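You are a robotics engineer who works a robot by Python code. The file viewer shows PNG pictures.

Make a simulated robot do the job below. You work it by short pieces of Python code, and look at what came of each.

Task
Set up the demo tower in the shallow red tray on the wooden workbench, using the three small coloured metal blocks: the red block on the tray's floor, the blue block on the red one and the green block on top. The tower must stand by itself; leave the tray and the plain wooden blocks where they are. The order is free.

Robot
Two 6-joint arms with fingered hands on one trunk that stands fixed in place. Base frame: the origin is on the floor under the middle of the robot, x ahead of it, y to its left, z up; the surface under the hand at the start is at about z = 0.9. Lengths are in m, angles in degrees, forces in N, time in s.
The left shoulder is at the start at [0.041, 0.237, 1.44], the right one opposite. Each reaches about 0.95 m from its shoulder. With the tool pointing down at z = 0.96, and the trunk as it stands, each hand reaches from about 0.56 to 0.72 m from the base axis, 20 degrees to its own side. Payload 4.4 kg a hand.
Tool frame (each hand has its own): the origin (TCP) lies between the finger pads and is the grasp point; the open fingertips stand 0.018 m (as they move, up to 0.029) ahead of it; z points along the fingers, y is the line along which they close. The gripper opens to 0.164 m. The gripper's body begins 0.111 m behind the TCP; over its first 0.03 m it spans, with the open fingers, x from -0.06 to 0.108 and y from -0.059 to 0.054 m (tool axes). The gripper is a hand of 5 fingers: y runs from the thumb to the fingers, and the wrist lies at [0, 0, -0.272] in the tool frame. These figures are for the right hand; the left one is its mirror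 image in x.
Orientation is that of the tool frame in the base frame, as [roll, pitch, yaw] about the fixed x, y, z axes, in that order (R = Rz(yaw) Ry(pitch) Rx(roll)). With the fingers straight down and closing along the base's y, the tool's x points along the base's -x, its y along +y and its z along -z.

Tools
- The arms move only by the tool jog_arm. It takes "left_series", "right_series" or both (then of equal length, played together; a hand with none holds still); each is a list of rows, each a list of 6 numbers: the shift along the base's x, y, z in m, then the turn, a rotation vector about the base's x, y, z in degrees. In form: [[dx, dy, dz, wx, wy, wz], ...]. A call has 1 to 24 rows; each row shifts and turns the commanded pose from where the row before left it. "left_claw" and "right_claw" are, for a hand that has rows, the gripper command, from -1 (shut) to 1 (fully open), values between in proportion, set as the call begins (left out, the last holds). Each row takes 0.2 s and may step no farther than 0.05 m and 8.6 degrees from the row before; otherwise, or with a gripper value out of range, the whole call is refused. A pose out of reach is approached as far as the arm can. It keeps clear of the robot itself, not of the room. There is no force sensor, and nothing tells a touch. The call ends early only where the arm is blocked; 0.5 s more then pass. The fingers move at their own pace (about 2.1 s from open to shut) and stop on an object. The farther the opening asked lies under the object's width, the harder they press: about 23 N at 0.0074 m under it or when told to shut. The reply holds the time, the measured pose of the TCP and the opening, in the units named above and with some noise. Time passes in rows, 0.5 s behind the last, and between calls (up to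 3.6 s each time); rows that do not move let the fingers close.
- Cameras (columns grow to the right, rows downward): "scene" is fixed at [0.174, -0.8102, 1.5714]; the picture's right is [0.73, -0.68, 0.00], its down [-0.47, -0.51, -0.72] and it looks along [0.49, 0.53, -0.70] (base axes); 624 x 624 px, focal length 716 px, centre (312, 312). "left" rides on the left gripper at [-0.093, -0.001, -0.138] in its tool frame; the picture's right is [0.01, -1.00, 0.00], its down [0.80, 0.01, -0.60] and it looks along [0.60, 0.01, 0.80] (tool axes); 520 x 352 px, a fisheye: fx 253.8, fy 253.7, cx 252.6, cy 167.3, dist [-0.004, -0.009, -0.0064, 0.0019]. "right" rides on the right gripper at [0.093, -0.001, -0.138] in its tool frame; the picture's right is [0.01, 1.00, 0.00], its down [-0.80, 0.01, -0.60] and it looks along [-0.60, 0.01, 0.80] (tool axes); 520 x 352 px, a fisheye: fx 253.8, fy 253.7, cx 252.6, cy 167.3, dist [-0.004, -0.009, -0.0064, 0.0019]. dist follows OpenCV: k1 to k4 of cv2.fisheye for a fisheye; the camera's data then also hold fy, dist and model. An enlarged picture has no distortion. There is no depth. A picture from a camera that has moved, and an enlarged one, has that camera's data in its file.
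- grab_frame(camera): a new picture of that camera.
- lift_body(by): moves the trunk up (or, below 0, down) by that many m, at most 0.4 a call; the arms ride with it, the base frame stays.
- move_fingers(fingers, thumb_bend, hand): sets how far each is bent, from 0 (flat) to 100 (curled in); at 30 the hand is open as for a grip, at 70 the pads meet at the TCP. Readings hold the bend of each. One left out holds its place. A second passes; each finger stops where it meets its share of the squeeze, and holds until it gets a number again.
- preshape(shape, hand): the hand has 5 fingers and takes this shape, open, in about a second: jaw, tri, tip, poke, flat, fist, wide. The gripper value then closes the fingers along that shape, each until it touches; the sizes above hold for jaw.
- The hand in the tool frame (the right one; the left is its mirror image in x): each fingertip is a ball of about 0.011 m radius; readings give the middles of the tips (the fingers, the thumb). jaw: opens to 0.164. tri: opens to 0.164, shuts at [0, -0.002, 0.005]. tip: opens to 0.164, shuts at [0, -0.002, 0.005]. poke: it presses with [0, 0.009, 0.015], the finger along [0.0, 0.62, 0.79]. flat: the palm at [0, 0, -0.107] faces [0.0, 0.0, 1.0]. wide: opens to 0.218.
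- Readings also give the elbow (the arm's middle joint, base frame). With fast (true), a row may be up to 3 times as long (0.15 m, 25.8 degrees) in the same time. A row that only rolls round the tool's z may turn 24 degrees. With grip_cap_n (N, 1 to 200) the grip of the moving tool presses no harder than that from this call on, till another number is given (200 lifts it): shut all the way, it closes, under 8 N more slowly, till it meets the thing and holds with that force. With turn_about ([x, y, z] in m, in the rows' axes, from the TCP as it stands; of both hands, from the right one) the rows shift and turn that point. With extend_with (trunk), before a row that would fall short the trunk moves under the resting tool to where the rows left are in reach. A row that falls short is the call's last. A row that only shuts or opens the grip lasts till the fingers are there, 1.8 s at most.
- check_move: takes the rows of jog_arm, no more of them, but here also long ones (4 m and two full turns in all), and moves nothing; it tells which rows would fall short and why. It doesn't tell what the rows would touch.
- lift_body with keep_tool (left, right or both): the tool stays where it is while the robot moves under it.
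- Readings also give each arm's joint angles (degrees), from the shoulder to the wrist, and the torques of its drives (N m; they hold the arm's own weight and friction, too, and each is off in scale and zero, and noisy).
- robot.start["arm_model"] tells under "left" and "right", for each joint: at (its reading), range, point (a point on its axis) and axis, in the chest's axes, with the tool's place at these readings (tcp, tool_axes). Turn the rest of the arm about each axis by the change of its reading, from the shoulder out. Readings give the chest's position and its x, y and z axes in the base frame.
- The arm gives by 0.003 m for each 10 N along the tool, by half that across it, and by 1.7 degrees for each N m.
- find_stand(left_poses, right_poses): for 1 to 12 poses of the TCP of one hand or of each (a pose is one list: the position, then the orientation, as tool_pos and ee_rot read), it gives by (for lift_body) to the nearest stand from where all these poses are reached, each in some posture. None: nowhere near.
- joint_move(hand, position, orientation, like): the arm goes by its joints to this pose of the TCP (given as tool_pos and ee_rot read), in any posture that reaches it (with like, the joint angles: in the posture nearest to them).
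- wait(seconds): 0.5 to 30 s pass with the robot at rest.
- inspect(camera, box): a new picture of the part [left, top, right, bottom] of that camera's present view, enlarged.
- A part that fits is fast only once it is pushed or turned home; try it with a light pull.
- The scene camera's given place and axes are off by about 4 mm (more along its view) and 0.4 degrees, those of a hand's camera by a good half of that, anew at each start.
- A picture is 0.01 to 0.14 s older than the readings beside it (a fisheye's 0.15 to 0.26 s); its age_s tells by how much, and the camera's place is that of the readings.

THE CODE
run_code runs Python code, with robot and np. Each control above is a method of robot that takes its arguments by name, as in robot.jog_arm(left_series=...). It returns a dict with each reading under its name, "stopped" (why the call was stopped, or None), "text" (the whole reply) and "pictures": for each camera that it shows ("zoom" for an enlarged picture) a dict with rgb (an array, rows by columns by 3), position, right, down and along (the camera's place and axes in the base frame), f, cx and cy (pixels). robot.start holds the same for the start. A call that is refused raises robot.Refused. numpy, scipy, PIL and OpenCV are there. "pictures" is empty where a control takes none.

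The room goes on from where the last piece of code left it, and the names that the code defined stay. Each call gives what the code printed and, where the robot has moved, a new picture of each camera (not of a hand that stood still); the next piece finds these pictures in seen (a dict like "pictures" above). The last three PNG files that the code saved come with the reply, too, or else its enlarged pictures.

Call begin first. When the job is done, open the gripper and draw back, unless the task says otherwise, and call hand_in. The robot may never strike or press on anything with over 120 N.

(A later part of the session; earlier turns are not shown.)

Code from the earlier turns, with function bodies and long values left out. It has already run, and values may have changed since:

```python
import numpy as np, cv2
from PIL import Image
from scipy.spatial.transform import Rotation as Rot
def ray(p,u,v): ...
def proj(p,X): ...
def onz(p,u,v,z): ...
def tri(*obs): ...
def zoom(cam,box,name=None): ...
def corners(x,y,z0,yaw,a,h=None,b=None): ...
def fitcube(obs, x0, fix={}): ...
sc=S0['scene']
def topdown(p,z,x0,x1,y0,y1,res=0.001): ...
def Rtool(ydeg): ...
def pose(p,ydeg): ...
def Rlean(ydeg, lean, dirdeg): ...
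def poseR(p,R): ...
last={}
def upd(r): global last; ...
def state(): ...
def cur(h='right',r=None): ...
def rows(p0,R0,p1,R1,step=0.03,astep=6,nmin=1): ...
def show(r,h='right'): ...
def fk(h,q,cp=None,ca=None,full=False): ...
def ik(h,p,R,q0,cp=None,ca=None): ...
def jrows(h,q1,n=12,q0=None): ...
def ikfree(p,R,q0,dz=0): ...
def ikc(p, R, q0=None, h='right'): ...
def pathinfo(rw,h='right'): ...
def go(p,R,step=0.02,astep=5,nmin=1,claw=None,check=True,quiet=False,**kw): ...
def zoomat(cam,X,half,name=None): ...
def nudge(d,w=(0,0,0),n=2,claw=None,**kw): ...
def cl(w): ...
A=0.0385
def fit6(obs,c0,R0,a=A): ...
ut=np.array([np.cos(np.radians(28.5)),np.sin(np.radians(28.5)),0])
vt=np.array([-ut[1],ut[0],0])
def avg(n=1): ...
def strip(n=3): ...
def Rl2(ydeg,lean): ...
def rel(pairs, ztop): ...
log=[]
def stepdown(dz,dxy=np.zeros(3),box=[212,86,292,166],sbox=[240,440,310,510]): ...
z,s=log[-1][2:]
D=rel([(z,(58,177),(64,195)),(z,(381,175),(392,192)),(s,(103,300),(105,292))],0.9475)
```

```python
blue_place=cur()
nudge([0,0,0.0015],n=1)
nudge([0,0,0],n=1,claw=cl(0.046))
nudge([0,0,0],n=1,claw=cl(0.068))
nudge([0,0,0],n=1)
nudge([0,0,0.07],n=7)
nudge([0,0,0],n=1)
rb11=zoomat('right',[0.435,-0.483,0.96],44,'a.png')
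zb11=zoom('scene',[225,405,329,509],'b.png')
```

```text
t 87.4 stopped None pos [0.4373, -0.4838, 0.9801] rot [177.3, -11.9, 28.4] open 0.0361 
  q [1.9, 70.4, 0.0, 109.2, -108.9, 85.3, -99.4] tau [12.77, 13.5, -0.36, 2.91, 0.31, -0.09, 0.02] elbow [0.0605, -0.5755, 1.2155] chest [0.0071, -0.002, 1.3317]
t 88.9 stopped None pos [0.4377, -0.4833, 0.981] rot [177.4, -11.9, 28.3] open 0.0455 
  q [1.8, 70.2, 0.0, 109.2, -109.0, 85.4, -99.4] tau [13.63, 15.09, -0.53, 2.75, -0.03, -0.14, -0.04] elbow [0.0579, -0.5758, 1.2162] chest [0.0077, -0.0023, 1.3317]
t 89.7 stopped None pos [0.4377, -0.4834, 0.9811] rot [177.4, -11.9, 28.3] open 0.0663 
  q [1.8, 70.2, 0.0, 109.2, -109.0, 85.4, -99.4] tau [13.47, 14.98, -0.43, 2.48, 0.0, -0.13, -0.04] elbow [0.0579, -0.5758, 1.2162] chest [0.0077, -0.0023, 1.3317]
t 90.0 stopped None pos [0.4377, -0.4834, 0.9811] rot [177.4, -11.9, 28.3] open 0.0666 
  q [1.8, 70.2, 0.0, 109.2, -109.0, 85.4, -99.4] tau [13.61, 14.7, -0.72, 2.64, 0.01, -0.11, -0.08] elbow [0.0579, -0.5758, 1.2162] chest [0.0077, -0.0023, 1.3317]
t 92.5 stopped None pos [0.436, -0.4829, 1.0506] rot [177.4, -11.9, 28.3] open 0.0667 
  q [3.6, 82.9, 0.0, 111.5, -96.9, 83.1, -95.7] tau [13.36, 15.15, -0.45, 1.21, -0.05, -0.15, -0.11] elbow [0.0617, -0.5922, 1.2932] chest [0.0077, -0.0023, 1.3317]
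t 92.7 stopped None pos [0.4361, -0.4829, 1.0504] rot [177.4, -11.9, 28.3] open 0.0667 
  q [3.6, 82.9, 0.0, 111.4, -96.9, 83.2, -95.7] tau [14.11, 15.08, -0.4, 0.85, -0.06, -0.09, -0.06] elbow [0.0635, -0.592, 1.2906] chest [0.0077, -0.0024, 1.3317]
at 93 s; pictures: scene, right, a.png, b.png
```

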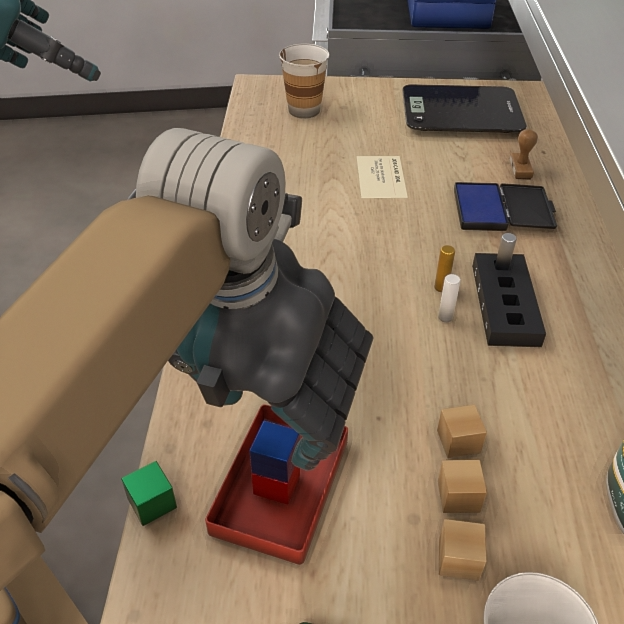

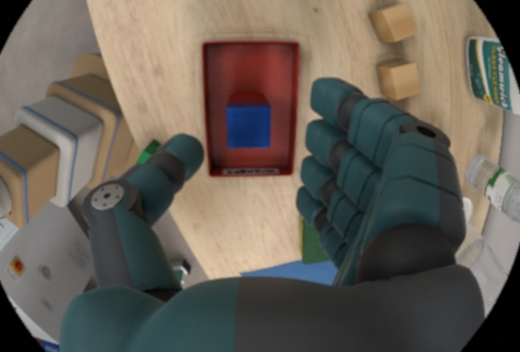

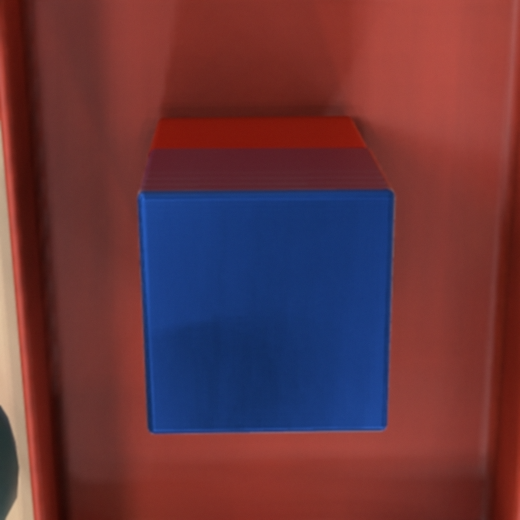

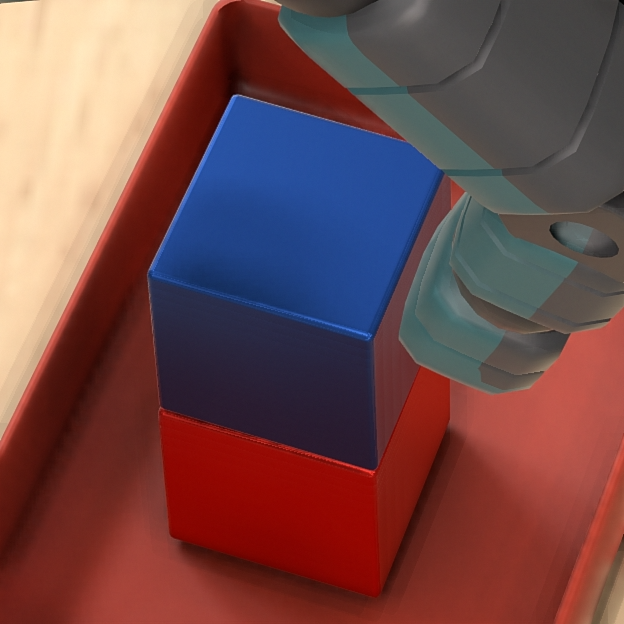

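```python
r=upd(robot.lift_body(by=0.06));show(r)
G=np.array([0.324,-0.405,0])
Rg=Rlean(80.9,2,80.9)
qh,e=ikc(G+[0,0,1.06],Rg,[2,75,0,126,-100,100,130]);print(qh,e,ikc(G+[0,0,0.935],Rg,qh))
for z in (1.017,1.07,1.1): print(ikc([0.435,-0.48,z],Rlean(118.5,2,118.5),[17,58,0,100,-115,105,78]))
q0=np.array(last['right_joint angles']);qm=(q0+qh)/2
rwA,_,_=jrows('right',qm,16);rwB,_,_=jrows('right',qh,16,q0=qm)
pathinfo(rwA+rwB);print(np.abs(rwA+rwB).max(0),np.linalg.norm(np.array(rwA+rwB)[:,3:],axis=1).max())
print(robot.check_move(right_series=rwA)['text'])
```

```text
t 94.0 stopped None pos [0.4365, -0.4836, 1.1091] rot [177.4, -11.9, 28.3] open 0.0667 
  q [3.9, 82.1, 0.0, 111.2, -97.4, 83.9, -95.9] tau [14.24, 15.68, -0.3, 1.23, 0.05, -0.19, -0.03] elbow [0.0634, -0.5924, 1.3461] chest [0.0068, -0.0023, 1.3916]
[  -2.9   75.8    0.   129.3 -101.3   95.2  136.6] 0.0 (array([  -7.5,   48. ,    0. ,  120.9, -128.7,  102.4,  120.5]), 0.0)
(array([  13.7,   55.3,    0. ,   99.5, -119.8,  108.7,   74.6]), 0.0)
(array([  16.8,   60.8,    0. ,  101.7, -112.7,  111.6,   78.4]), 0.0)
(array([  18.9,   63.8,    0. ,  102.3, -108.8,  113.2,   80.2]), 0.0)
[ 0.433 -0.481  1.107] lean 11.8 | [ 0.43  -0.478  1.105] lean 11.4 | [ 0.426 -0.475  1.103] lean 11.0 | [ 0.423 -0.472  1.101] lean 10.6 | [ 0.42  -0.469  1.099] lean 10.3 | [ 0.416 -0.467  1.097] lean 9.9 | [ 0.413 -0.464  1.095] lean 9.6 | [ 0.409 -0.461  1.093] lean 9.2 | [ 0.406 -0.459  1.091] lean 8.9 | [ 0.402 -0.456  1.089] lean 8.5 | [ 0.399 -0.453  1.087] lean 8.2 | [ 0.395 -0.451  1.086] lean 7.8 | [ 0.392 -0.448  1.084] lean 7.5 | [ 0.388 -0.446  1.082] lean 7.2 | [ 0.385 -0.443  1.081] lean 6.9 | [ 0.381 -0.441  1.079] lean 6.5 | [ 0.377 -0.438  1.078] lean 6.2 | [ 0.374 -0.436  1.076] lean 5.9 | [ 0.37  -0.434  1.075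] lean 5.6 | [ 0.367 -0.431  1.073] lean 5.2 | [ 0.363 -0.429  1.072] lean 4.9 | [ 0.36  -0.427  1.071] lean 4.6 | [ 0.356 -0.424  1.07 ] lean 4.3 | [ 0.352 -0.422  1.068] lean 4.0 | [ 0.349 -0.42   1.067] lean 3.7 | [ 0.345 -0.418  1.066] lean 3.4 | [ 0.342 -0.415  1.065] lean 3.1 | [ 0.338 -0.413  1.064] lean 2.8 | [ 0.335 -0.411  1.063] lean 2.5 | [ 0.331 -0.409  1.062] lean 2.3 | [ 0.327 -0.407  1.061] lean 2.0 | [ 0.324 -0.405  1.06 ] lean 1.8 | 
[0.0036 0.0029 0.0022 1.3958 0.8204 6.7908] 6.8113758400870115
every row is in reach
right fingertips at the last pose, as now bent (base frame): [[0.345, -0.49, 1.066], [0.34, -0.461, 1.068], [0.335, -0.434, 1.069], [0.331, -0.405, 1.07], [0.429, -0.433, 1.082]]
at 94 s; pictures: scene, right, left
```

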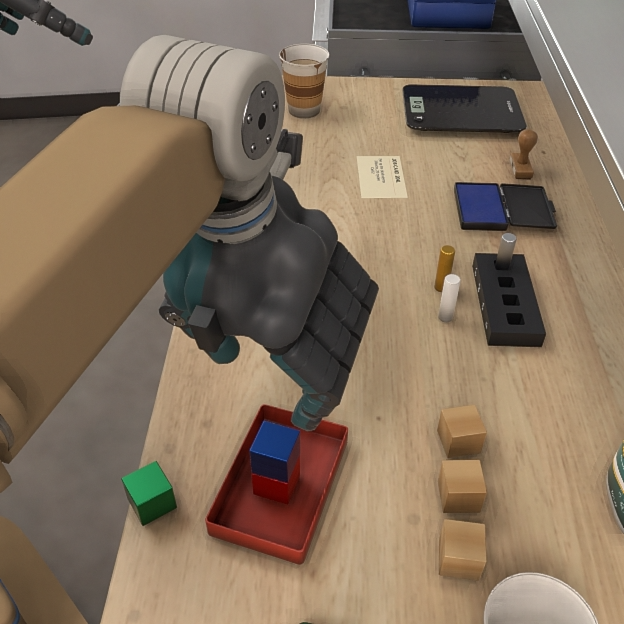

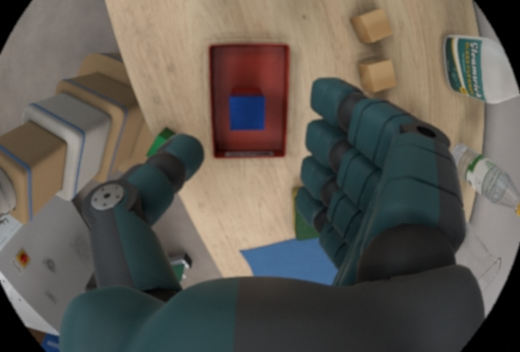

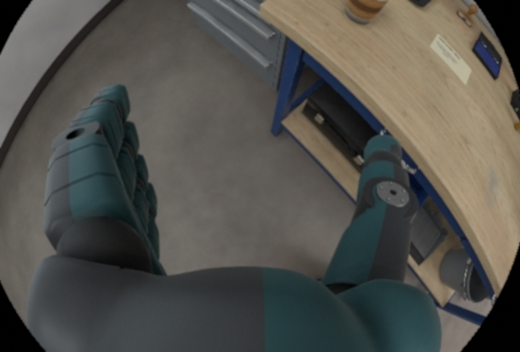

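```python
r=upd(robot.jog_arm(right_series=rwA));show(r)
rwB,_,_=jrows('right',qh,18)
c=robot.check_move(right_series=rwB)['text'];print(c.split('\n')[0])
if 'every row' in c:
    r=upd(robot.jog_arm(right_series=rwB));show(r)
    go(G+[0,0,0.985],Rg,step=0.012)
    nudge([0,0,0],n=2)
    rg3=zoomat('right',G+[0,0,0.93],55,'a.png')
```

```text
t 97.6 stopped None pos [0.3793, -0.4405, 1.081] rot [-174.0, 2.5, -80.5] open 0.0667 
  q [-0.5, 80.5, 0.0, 120.4, -98.5, 87.6, 20.5] tau [11.38, 14.05, -0.56, 1.24, 0.2, 0.19, -0.05] elbow [0.0519, -0.5932, 1.3364] chest [0.0064, -0.0018, 1.3917]
every row is in reach
t 101.9 stopped None pos [0.3233, -0.4026, 1.0587] rot [177.7, 0.0, 171.1] open 0.0667 
  q [-3.1, 75.3, 0.0, 129.5, -102.0, 95.0, 136.4] tau [10.86, 12.88, -0.54, 1.8, 0.21, 0.25, 0.01] elbow [0.0404, -0.585, 1.3034] chest [0.0068, -0.0012, 1.3931]
t 103.7 stopped None pos [0.3237, -0.4054, 0.988] rot [177.7, 0.0, 171.1] open 0.0667 
  q [-6.2, 58.4, 0.0, 125.3, -118.0, 100.8, 127.7] tau [10.05, 10.63, -0.52, 4.01, 0.31, 0.24, 0.01] elbow [0.0213, -0.5444, 1.2056] chest [0.0066, -0.001, 1.3931]
  err mm [-0.3 -0.4  3. ] deg [ 0.3  -0.05  0.2 ] []
t 104.8 stopped None pos [0.326, -0.4055, 0.9862] rot [177.8, 0.0, 171.1] open 0.0667 
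  q [-5.8, 58.1, 0.0, 125.0, -118.3, 101.2, 127.5] tau [10.04, 11.03, -0.65, 3.47, 0.38, 0.31, -0.07] elbow [0.0224, -0.5427, 1.2064] chest [0.0066, -0.001, 1.3931]
at 105 s; pictures: scene, right, a.png
```

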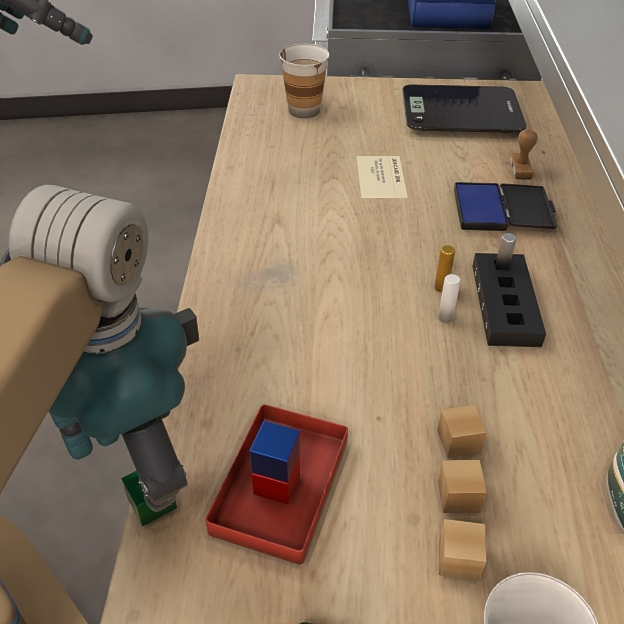

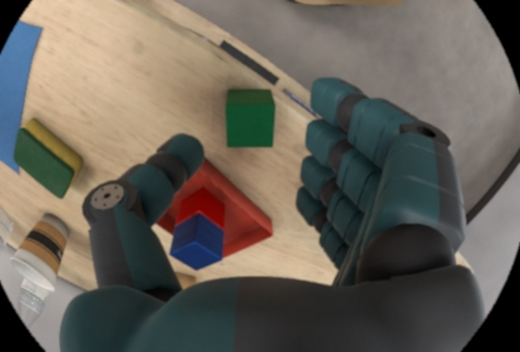

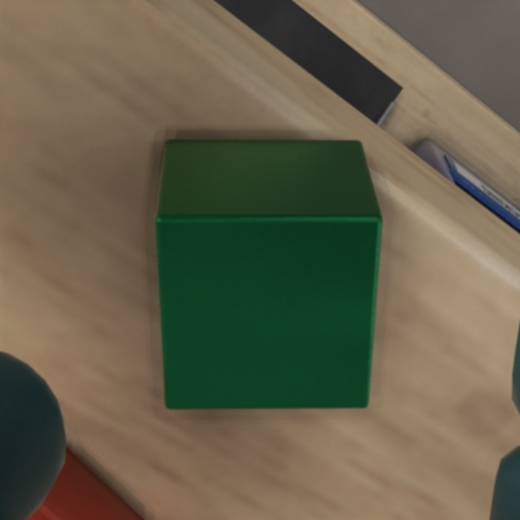

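```python
og3=(rg3,[(155,217),(383,217),(368,408),(165,409)],[(166,140),(361,140)])
fg,e=fitcube([og3],[0.324,-0.405,0.905,-9,A],{4:A});print(fg,e,fitcube([og3],[0.324,-0.405,0.905,-9,A],{2:0.906}))
p,R=cur()
grip=np.array([fg[0],fg[1],0.931])
tg=grip-R.apply([0,-0.0015,0.005]);print(tg,tg-p)
nudge(tg-p,n=9)
nudge([0,0,0],n=2)
rg4=zoom('right',[182,76,322,216],'a.png')
```

```text
[ 0.3253 -0.4044  0.9075 -9.1983  0.0385] 0.16105257985934576 (array([ 0.3259, -0.4045,  0.906 , -9.1983,  0.0388]), np.float64(0.1621757508330134))
[ 0.3255 -0.4031  0.9361] [-0.0005  0.0024 -0.0501]
t 107.1 stopped None pos [0.3243, -0.4029, 0.9378] rot [177.7, 0.0, 171.1] open 0.0667 
  q [-7.5, 48.2, 0.0, 120.8, -128.6, 102.0, 120.2] tau [9.1, 9.87, -0.41, 4.56, 0.25, 0.26, -0.03] elbow [0.01, -0.5063, 1.1562] chest [0.0065, -0.0008, 1.3931]
t 107.6 stopped None pos [0.3247, -0.4028, 0.9377] rot [177.7, 0.0, 171.1] open 0.0667 
  q [-7.4, 48.1, 0.0, 120.8, -128.7, 102.0, 120.2] tau [9.24, 10.58, -0.67, 5.06, 0.3, 0.21, -0.01] elbow [0.0118, -0.5061, 1.155] chest [0.0066, -0.0007, 1.3931]
at 108 s; pictures: scene, right, a.png
```

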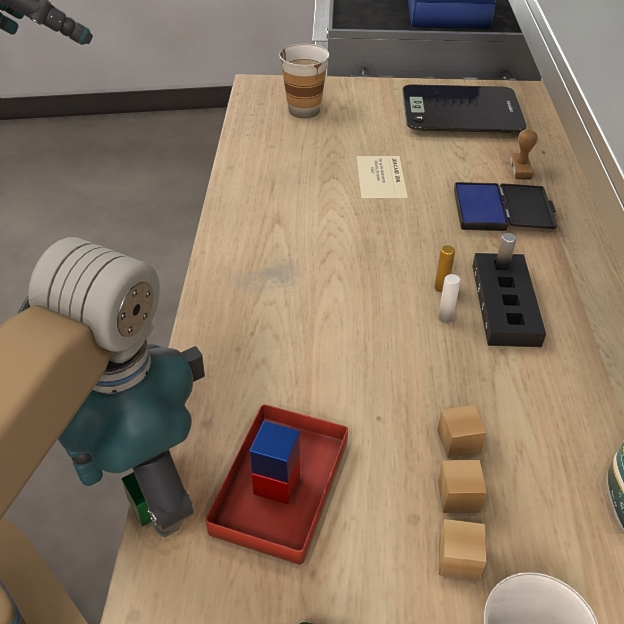

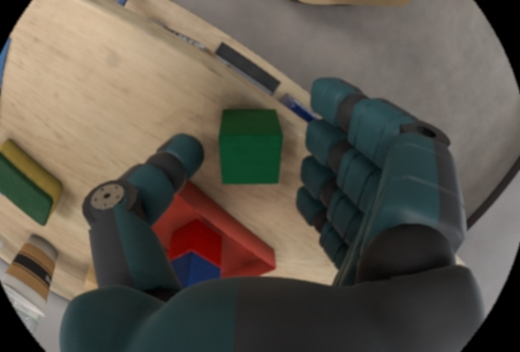

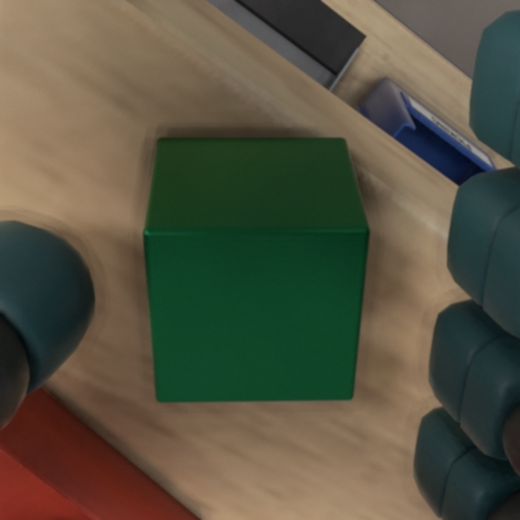

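```python
nudge([0,0,0],n=1,claw=cl(0.05))
nudge([0,0,0],n=1,claw=-1)
nudge([0,0,0],n=4)
print(last['right_fingertips'],last['right_bend'])
grip_green=cur()
rg5=zoom('right',[182,76,322,216],'b.png')
if 0.03<last['right_opening']<0.04:
    nudge([0,0,0.015],n=3)
    nudge([0,0,0],n=1)
rg6=zoom('right',[182,76,322,216],'a.png')
```

```text
t 108.7 stopped None pos [0.3247, -0.4028, 0.9377] rot [177.8, 0.0, 171.1] open 0.051 
  q [-7.4, 48.1, 0.0, 120.8, -128.7, 102.0, 120.2] tau [8.71, 10.56, -0.29, 4.82, 0.29, 0.26, -0.03] elbow [0.0118, -0.5061, 1.155] chest [0.0066, -0.0007, 1.3931]
t 110.0 stopped None pos [0.3247, -0.4025, 0.9379] rot [177.8, 0.0, 171.1] open 0.0376 
  q [-7.4, 48.1, 0.0, 120.8, -128.7, 102.0, 120.2] tau [9.12, 10.45, -0.26, 4.51, 0.18, 0.33, -0.03] elbow [0.0118, -0.5061, 1.155] chest [0.0063, -0.0, 1.3926]
t 111.0 stopped None pos [0.3247, -0.4027, 0.9375] rot [177.7, 0.0, 171.1] open 0.0349 
  q [-7.5, 48.1, 0.0, 120.8, -128.6, 101.9, 120.2] tau [8.45, 11.26, -0.64, 4.91, 0.21, 0.26, -0.01] elbow [0.0118, -0.5061, 1.155] chest [0.0064, -0.0002, 1.3926]
[[0.0425, 0.0246, 0.007], [0.0139, 0.0249, 0.0072], [-0.0141, 0.0242, 0.0061], [-0.0435, 0.024, 0.0061], [-0.0007, -0.0351, 0.0033]] [64.0, 59.0]
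t 112.0 stopped None pos [0.3277, -0.4027, 0.9505] rot [178.2, -0.3, 171.2] open 0.0349 
  q [-6.3, 49.6, 0.0, 122.1, -126.8, 103.5, 122.2] tau [10.62, 11.02, -0.44, 4.65, 0.35, 0.33, -0.08] elbow [0.0163, -0.5095, 1.1653] chest [0.0066, -0.0003, 1.3926]
t 112.3 stopped None pos [0.3279, -0.4028, 0.9505] rot [178.2, -0.3, 171.2] open 0.0349 
  q [-6.3, 49.6, 0.0, 122.0, -126.7, 103.5, 122.2] tau [10.6, 10.24, -0.58, 4.7, 0.29, 0.24, -0.07] elbow [0.0163, -0.5095, 1.1653] chest [0.0064, -0.0004, 1.3926]
at 112 s; pictures: scene, right, b.png, a.png
```

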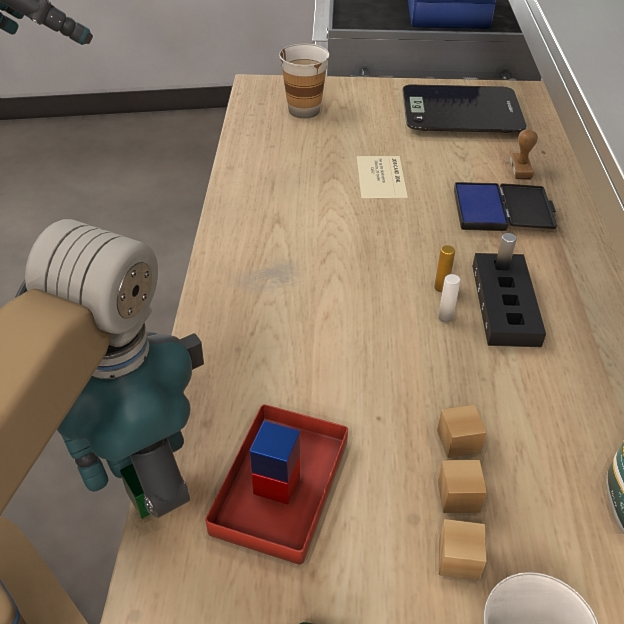

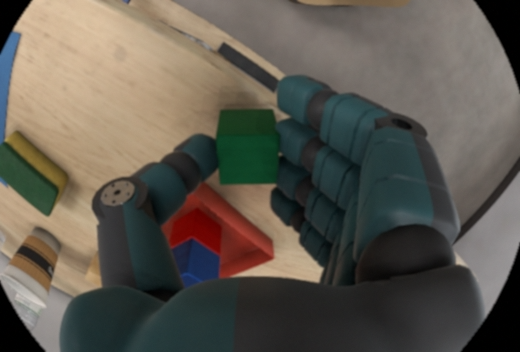

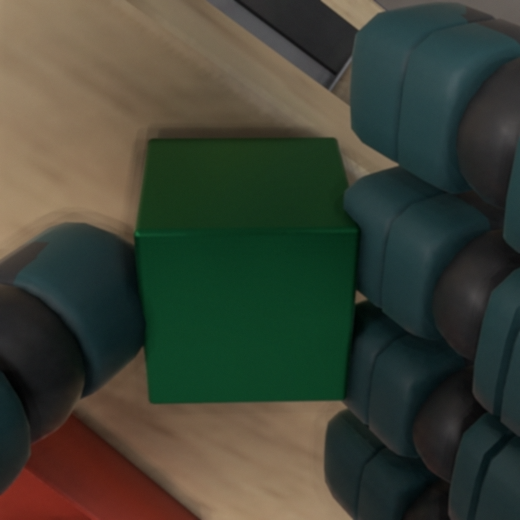

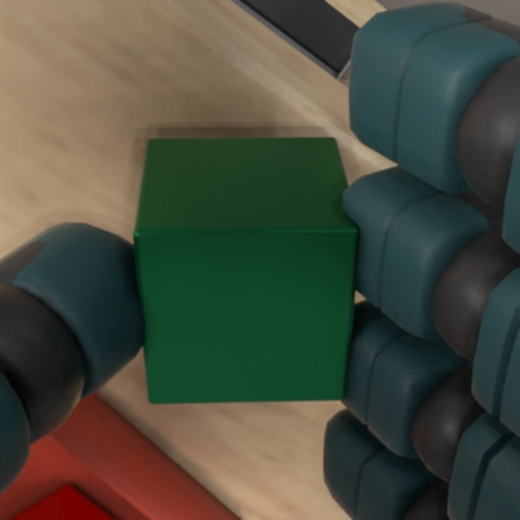

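```python
p,R=cur()
c,Rgr,e=fit6([(rg6,[(134,231),(358,229),(345,401),(147,404)],[(147,139),(336,138)])],p+R.apply([0,0,0.012]),Rot.from_euler('z',-9,degrees=True))
print(c,Rgr.as_euler('xyz',degrees=True),e,R.inv().apply(c-p))
green_in=R.inv().apply(c-p)
nudge([0,0,0.11],n=8)
Rt=Rot.from_euler('z',28.4+9.2,degrees=True)*grip_green[1]
print(Rt.as_euler('xyz',degrees=True))
pt=np.array([0.4342,-0.4795,0.909+2.5*A+0.04])-Rt.apply(green_in);print(pt)
go(pt,Rt,step=0.012,astep=4)
nudge([0,0,0],n=2)
rg7=zoom('right',[182,46,322,186],'a.png')
zg7=zoom('scene',[205,365,355,515],'b.png')
```

```text
[ 0.3253 -0.4062  0.939 ] [-0.2414 -0.2978 -8.8965] 0.18517158358844935 [ 0.002  -0.0042  0.0114]
t 115.0 stopped None pos [0.3257, -0.4043, 1.0612] rot [178.2, -0.3, 171.2] open 0.0352 
  q [-2.2, 74.7, 0.0, 129.1, -102.0, 96.5, 136.3] tau [10.35, 13.22, -0.33, 2.22, 0.35, 0.18, 0.02] elbow [0.0424, -0.5867, 1.2973] chest [0.0076, -0.0025, 1.3927]
[ 177.7    0.  -151.3]
[ 0.4342 -0.4753  1.0568]
t 117.7 stopped None pos [0.4321, -0.4759, 1.0554] rot [177.7, 0.1, -151.5] open 0.0352 
  q [15.1, 59.9, 0.0, 102.5, -113.8, 110.2, 78.5] tau [17.48, 14.74, -0.51, 3.8, 0.24, 0.28, 0.01] elbow [0.1227, -0.5398, 1.2327] chest [0.0093, -0.002, 1.3917]
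  err mm [-2.1 -0.6 -1.4] deg [ 0.05 -0.09 -0.2 ] []
t 118.1 stopped None pos [0.4319, -0.476, 1.0554] rot [177.9, 0.2, -151.6] open 0.0352 
  q [15.0, 59.9, 0.0, 102.6, -113.9, 110.1, 78.6] tau [18.27, 14.38, -0.6, 3.69, 0.28, 0.38, 0.02] elbow [0.1227, -0.5398, 1.2327] chest [0.0088, -0.0019, 1.3917]
at 118 s; pictures: scene, right, a.png, b.png
```

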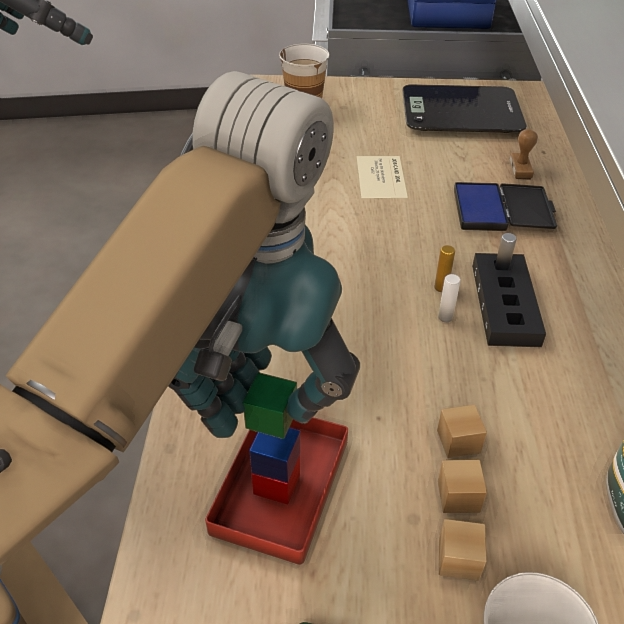

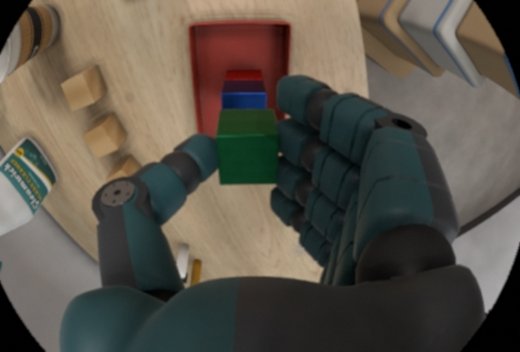

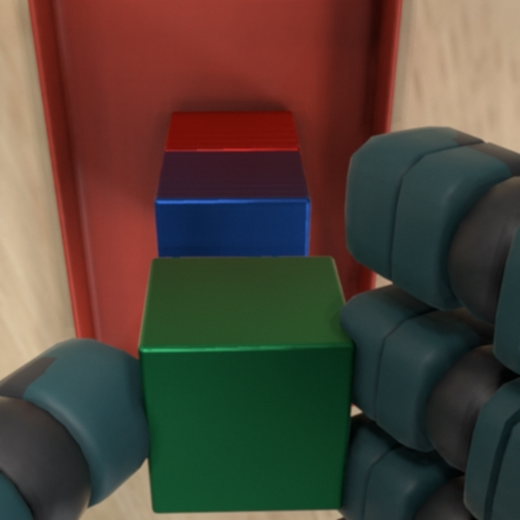

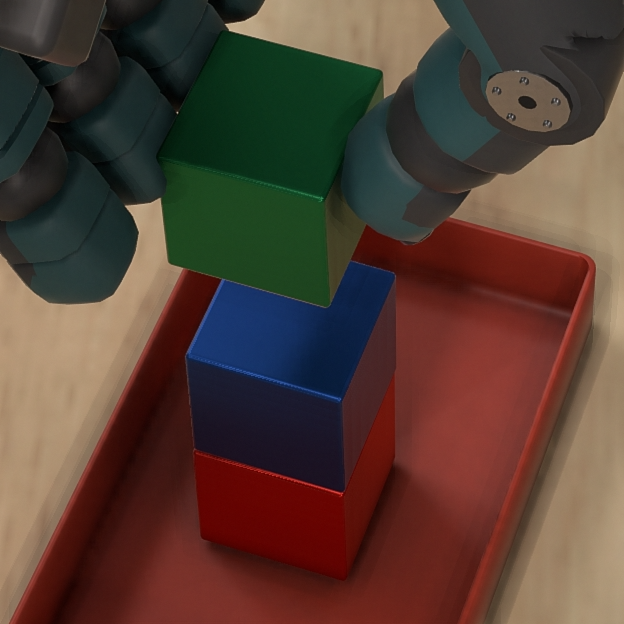

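```python
p,R=cur()
gc=p+R.apply(green_in);print('green',gc)
fb7=fitcube([(rg7,[(155,200),(311,199)],[(163,151),(300,151)])],[0.433,-0.479,0.9475,20,A],{4:A});print('blue',fb7)
fb7b=fitcube([(rg7,[(155,200),(311,199)],[(163,151),(300,151)])],[0.433,-0.479,0.9475,20,A],{2:0.9485,4:A});print('blue',fb7b)
for f in (fb7[0],fb7b[0]):
    d=np.array([f[0],f[1],f[2]+1.5*A])-gc;print(d@ut,d@vt,d[2])
def relg(pic,pairs,ztop,gap):
    out=[]
    for a,c in pairs:
        D=onz(pic,*c,ztop+gap)-onz(pic,*a,ztop);out.append([D@ut,D@vt])
    return np.mean(out,0)*1000
for gap in (0.034,0.036,0.038,0.04):
    print(gap,relg(rg7,[((155,200),(152,257)),((311,199),(334,256))],0.987,gap),relg(zg7,[((186,355),(168,263)),((343,399),(330,308))],0.987,gap))
```

```text
green [ 0.4319 -0.4802  1.0439]
blue (array([ 0.436 , -0.4786,  0.9525, 28.4951,  0.0385]), np.float64(0.15010724244185342))
blue (array([ 0.4372, -0.4779,  0.9485, 28.497 ,  0.0385]), np.float64(0.3981186867249208))
0.004364493206121337 -0.0004662292508322474 -0.03356964362103931
0.005731173991112633 -0.00044605597684208573 -0.03761396977780551
0.034 [0.1942 1.8849] [0.4206 2.3866]
0.036 [-0.693  1.85 ] [-0.9206  1.7625]
0.038 [-1.5801  1.8152] [-2.2618  1.1384]
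0.04 [-2.4672  1.7804] [-3.603   0.5143]
at 118 s; pictures: none, as the robot has not moved
```

```python
c,Rgr,e=fit6([(rg7,[(138,349),(342,510),(150,513)],[(152,257),(334,256)])],gc,Rot.from_euler('z',28.5,degrees=True));print(c,Rgr.as_euler('xyz',degrees=True),e)
nudge(0.0015*ut-0.0015*vt+[0,0,-0.028],n=7)
log=[]
SB=[235,402,315,482]
stepdown(0,sbox=SB)
Image.fromarray(log[-1][2]['rgb']).save('a.png');Image.fromarray(log[-1][3]['rgb']).save('b.png')
```

```text
[ 0.4344 -0.4775  1.0455] [-0.0064  0.1469 28.2442] 0.2554810093205298
t 120.0 stopped None pos [0.4344, -0.4756, 1.0272] rot [177.9, 0.2, -151.7] open 0.0352 
  q [13.8, 56.7, 0.0, 100.9, -118.1, 108.9, 76.2] tau [17.86, 14.52, -0.5, 4.28, 0.4, 0.33, -0.01] elbow [0.1187, -0.5332, 1.2137] chest [0.0088, -0.0018, 1.3917]
[ 0.4339 -0.4739  1.0285] [17.55 14.66 -0.22  4.    0.3   0.32 -0.03] [177.9, 0.2, -151.7] 0.0352
at 122 s; pictures: scene, right, a.png, b.png
```

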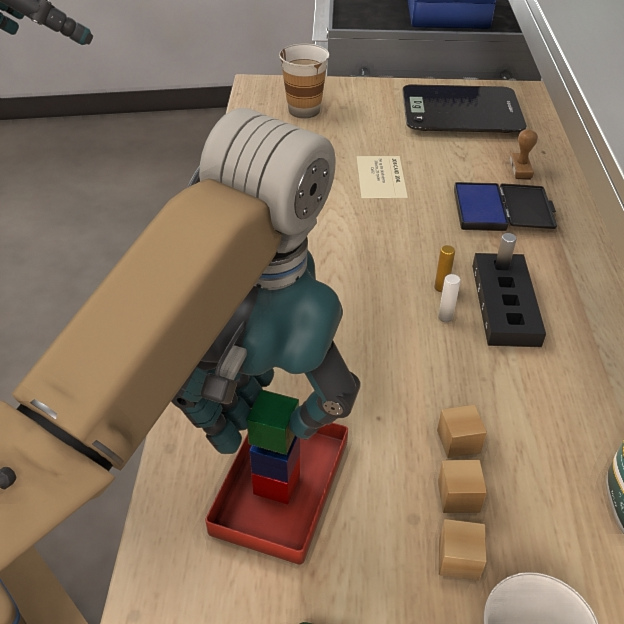

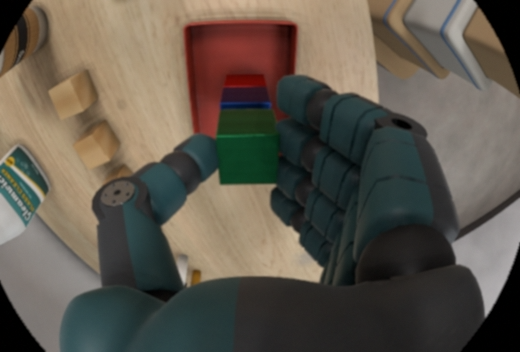

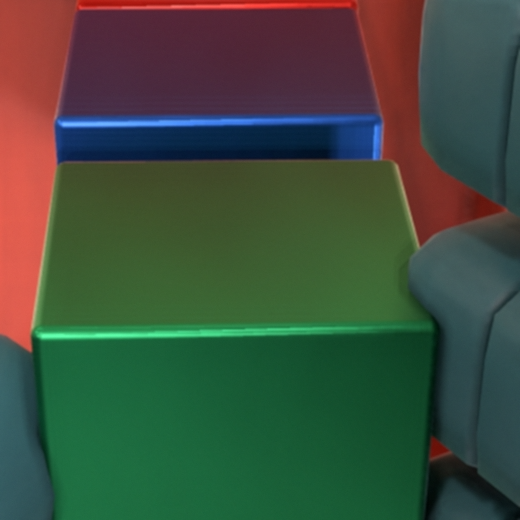

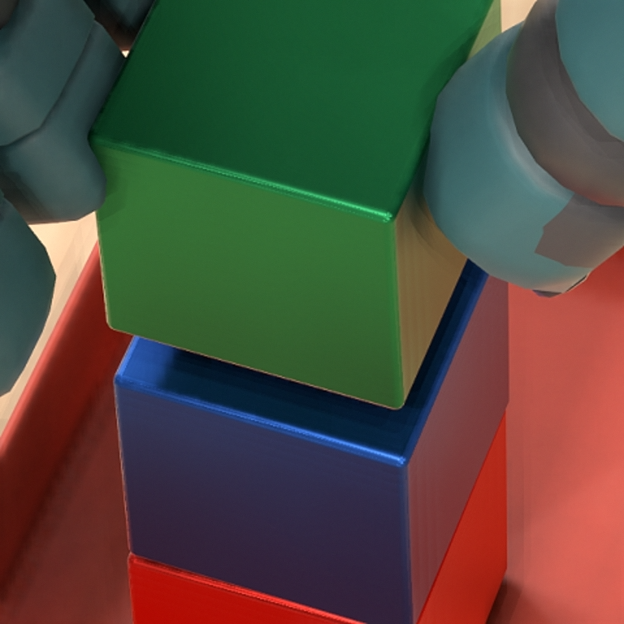

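```python
z,s=log[-1][2:]
for gap in (0.008,0.010,0.012):
    print(gap,relg(z,[((54,120),(57,161)),((383,118),(398,159))],0.987,gap),relg(s,[((114,378),(107,327)),((407,462),(404,410))],0.987,gap))
D=relg(z,[((54,120),(57,161)),((383,118),(398,159))],0.987,0.0105)
stepdown(0.006,(-D[0]*ut-D[1]*vt)/1000,sbox=SB)
Image.fromarray(log[-1][2]['rgb']).save('a.png');Image.fromarray(log[-1][3]['rgb']).save('b.png')
```

```text
0.008 [1.6672 0.9077] [1.8474 1.0174]
0.01 [0.7815 0.8688] [0.5628 0.4259]
0.012 [-0.1041  0.83  ] [-0.7218 -0.1656]
[ 0.4371 -0.4761  1.0221] [17.81 14.34 -0.24  3.91  0.32  0.4  -0.02] [177.9, 0.2, -151.7] 0.0352
at 124 s; pictures: scene, right, a.png, b.png
```

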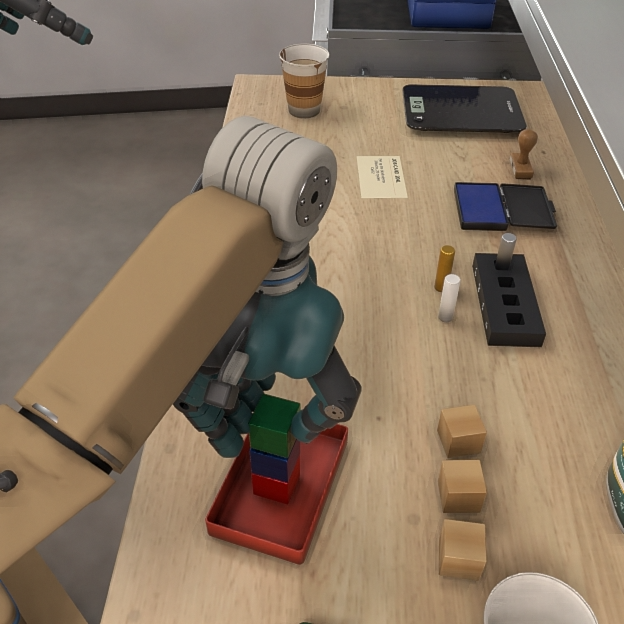

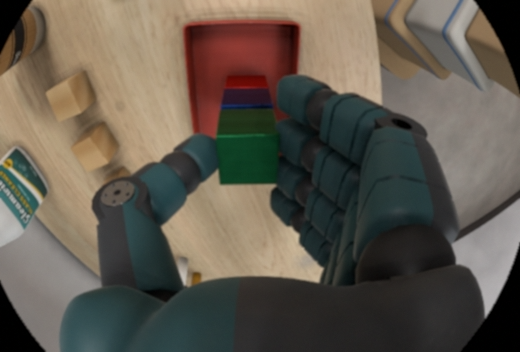

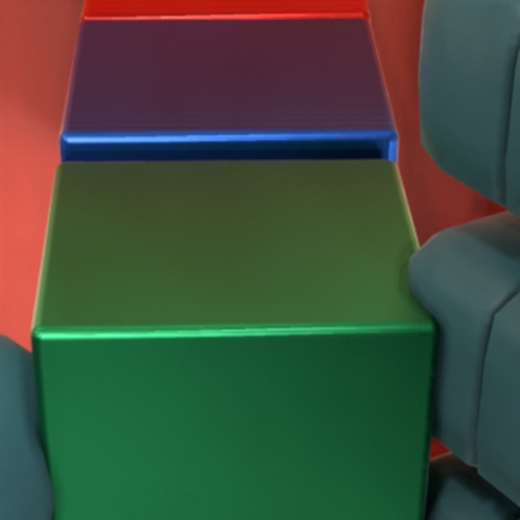

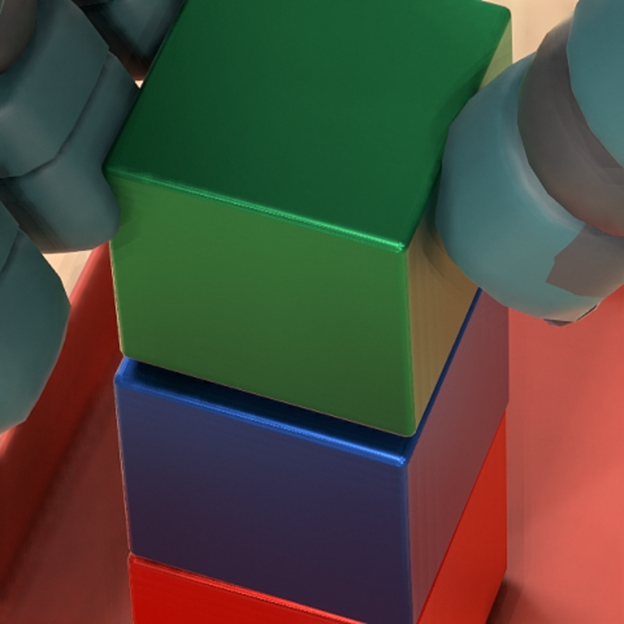

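```python
base=log[-1][1][0]+log[-1][1][1]
stepdown(0.002,-0.0013*ut+0.0003*vt,sbox=SB)
for i in range(4):
    if base-(log[-1][1][0]+log[-1][1][1])>2.2: break
    stepdown(0.0012,sbox=SB)
strip()
```

```text
[ 0.434  -0.4754  1.0218] [17.54 14.4  -0.32  3.92  0.28  0.37 -0.02] [177.8, 0.2, -151.7] 0.0352
[ 0.4336 -0.476   1.0211] [15.28 13.82 -0.5   3.47  0.26  0.52 -0.03] [177.8, 0.2, -151.7] 0.0352
at 127 s; pictures: scene, a.png
```

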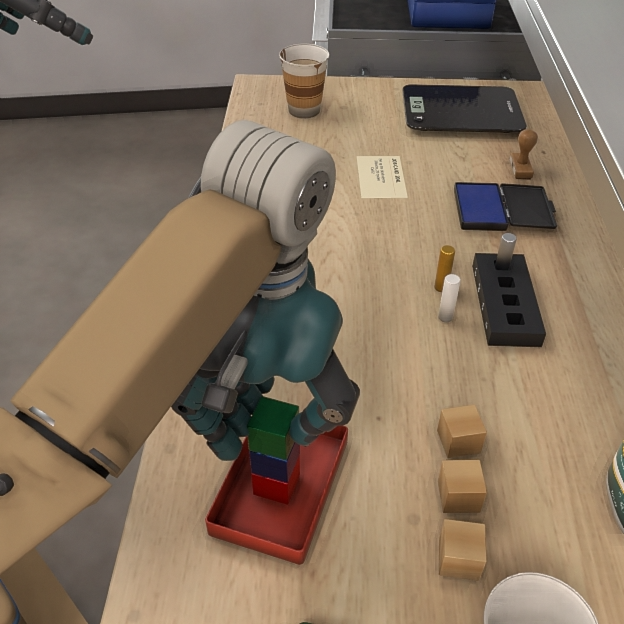

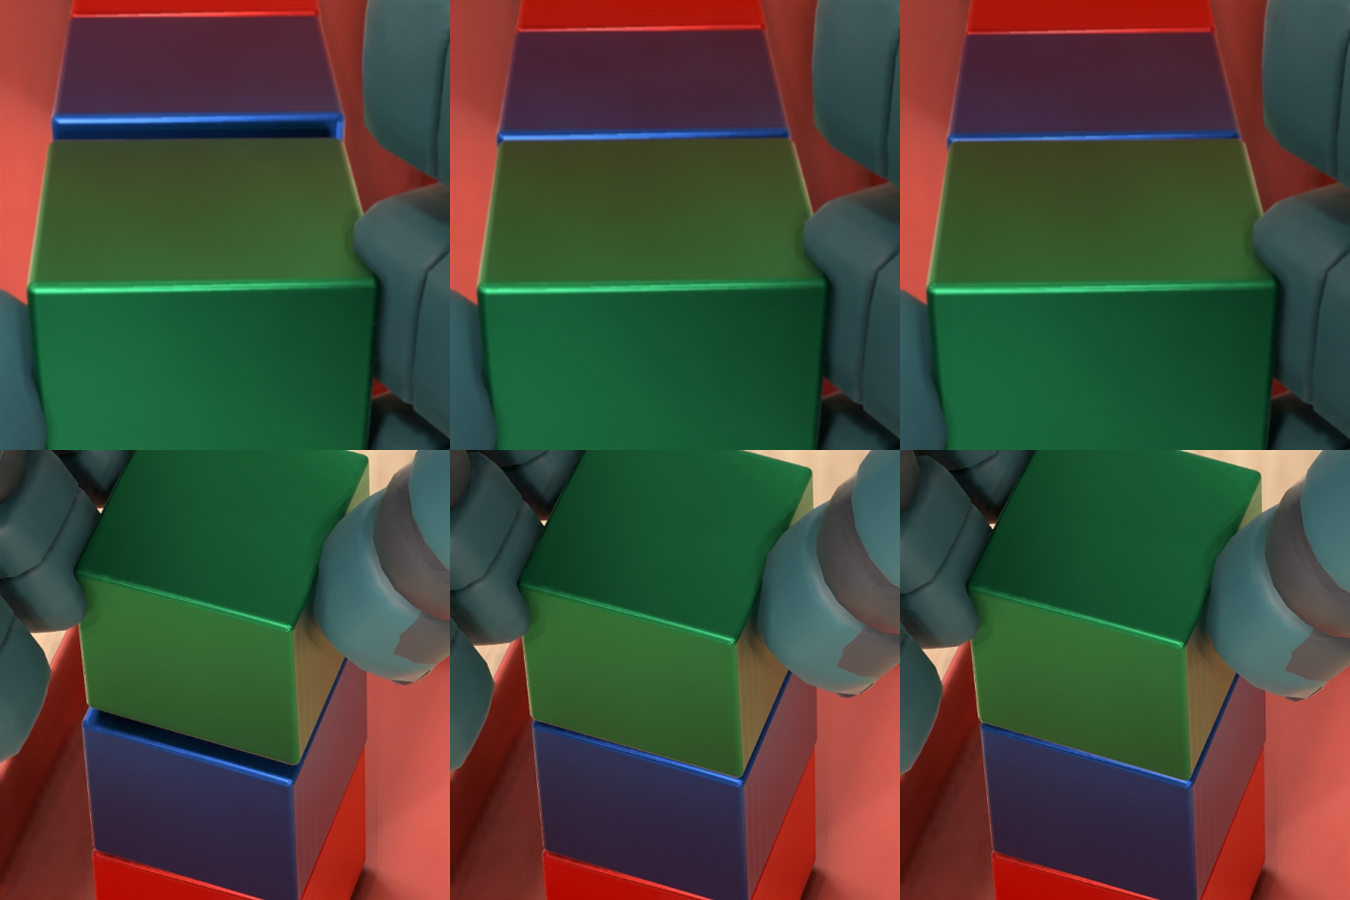

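```python
nudge([0,0,0],n=1,claw=cl(0.045))
nudge([0,0,0],n=1)
nudge([0,0,0],n=1,claw=cl(0.08))
nudge([0,0,0],n=2)
zg8=zoom('scene',[215,385,345,515],'b.png')
nudge([0,0,0.07],n=7)
nudge([0,0,0],n=1)
```

```text
t 128.1 stopped None pos [0.4335, -0.4762, 1.0184] rot [177.9, 0.1, -151.8] open 0.0446 
  q [13.2, 55.8, 0.0, 100.7, -119.2, 108.3, 75.6] tau [17.18, 13.63, -0.53, 3.72, 0.42, 0.41, -0.07] elbow [0.118, -0.5283, 1.2078] chest [0.0087, -0.0024, 1.3913]
t 128.4 stopped None pos [0.4336, -0.4763, 1.0184] rot [177.9, 0.3, -151.7] open 0.0443 
  q [13.2, 55.8, 0.0, 100.7, -119.2, 108.3, 75.6] tau [16.71, 13.72, -0.29, 3.99, 0.42, 0.4, 0.01] elbow [0.118, -0.5283, 1.2078] chest [0.0087, -0.0025, 1.3913]
t 129.4 stopped None pos [0.4335, -0.4762, 1.0185] rot [178.0, 0.4, -151.7] open 0.079 
  q [13.2, 55.8, 0.0, 100.7, -119.2, 108.3, 75.6] tau [17.06, 13.3, -0.27, 3.71, 0.36, 0.39, -0.08] elbow [0.118, -0.5283, 1.2078] chest [0.0087, -0.0024, 1.3913]
t 129.9 stopped None pos [0.4335, -0.4762, 1.0185] rot [178.0, 0.4, -151.7] open 0.0788 
  q [13.2, 55.8, 0.0, 100.7, -119.2, 108.3, 75.6] tau [16.86, 13.83, -0.29, 3.83, 0.31, 0.39, 0.0] elbow [0.118, -0.5283, 1.2078] chest [0.0086, -0.0024, 1.3913]
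t 131.8 stopped None pos [0.4349, -0.4754, 1.0907] rot [178.0, 0.4, -151.7] open 0.0789 
  q [17.8, 63.0, 0.0, 103.2, -109.8, 112.2, 80.6] tau [17.97, 14.0, -0.22, 2.38, 0.29, 0.37, -0.08] elbow [0.1347, -0.5517, 1.2525] chest [0.0087, -0.0024, 1.3913]
t 132.1 stopped None pos [0.4351, -0.4758, 1.0905] rot [177.8, 0.3, -151.7] open 0.0789 
  q [17.8, 63.0, 0.0, 103.0, -109.8, 112.1, 80.5] tau [17.37, 14.42, -0.57, 2.71, 0.33, 0.39, -0.03] elbow [0.1347, -0.5517, 1.2525] chest [0.0088, -0.0026, 1.3913]
at 132 s; pictures: scene, right, b.png
```

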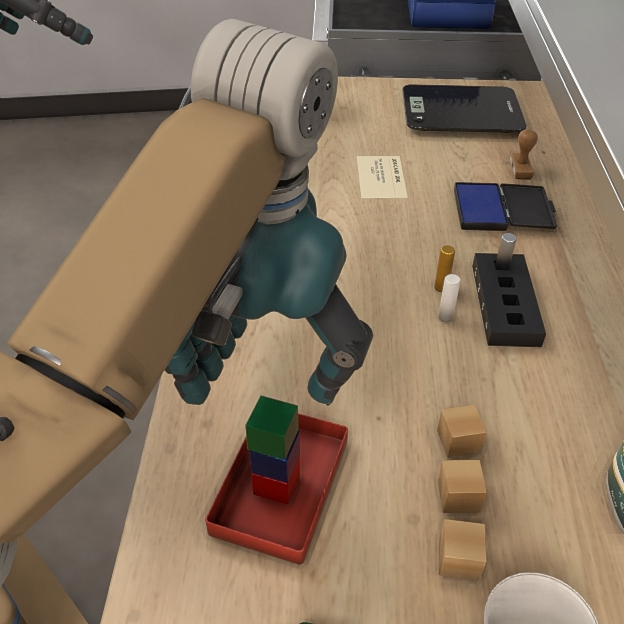

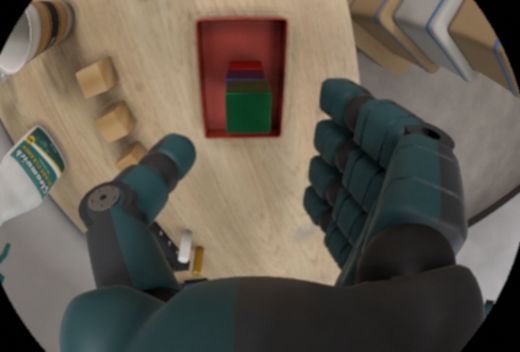

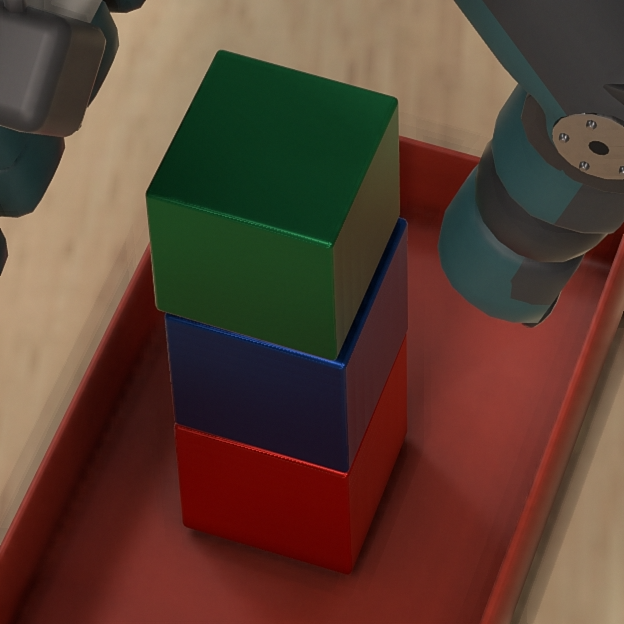

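```python
r=upd(robot.lift_body(by=0.07));show(r)
p,R=cur()
go(np.array([0.33,-0.40,1.17]),Rtool(100),step=0.015,claw=1.0)
r=upd(robot.wait(seconds=5));show(r)
fs=robot.grab_frame(camera='scene')['pictures']['scene']
zf=zoom('scene',[190,385,366,561],'a.png')
Image.fromarray(np.hstack([sc['rgb'],fs['rgb']])).save('b.png')
rf=zoomat('right',[0.435,-0.479,0.96],50,'c.png')
```

```text
t 133.5 stopped None pos [0.436, -0.4779, 1.1583] rot [177.8, 0.2, -151.7] open 0.0789 
  q [17.5, 63.1, 0.0, 102.9, -109.8, 112.0, 80.3] tau [17.71, 14.47, -0.47, 3.21, 0.45, 0.3, 0.0] elbow [0.1296, -0.5499, 1.3256] chest [0.0094, -0.0017, 1.461]
t 136.5 stopped None pos [0.3272, -0.3996, 1.174] rot [179.8, 0.0, -169.6] open 0.1636 
  q [2.5, 80.3, 0.0, 131.2, -95.9, 97.9, 121.3] tau [10.1, 13.02, -0.26, 1.23, 0.34, 0.16, 0.0] elbow [0.0579, -0.5906, 1.4061] chest [0.0055, -0.0028, 1.4623]
  err mm [-2.8  0.4  4. ] deg [0.2  0.04 0.4 ] []
t 141.5 stopped None pos [0.3273, -0.3995, 1.1739] rot [179.8, 0.0, -169.6] open 0.1636 
  q [2.5, 80.3, 0.0, 131.2, -95.9, 97.9, 121.3] tau [11.08, 12.83, -0.51, 1.06, 0.31, 0.23, -0.01] elbow [0.0579, -0.5906, 1.4061] chest [0.0056, -0.0028, 1.4622]
at 141 s; pictures: scene, right, left, a.png, b.png, c.png
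```

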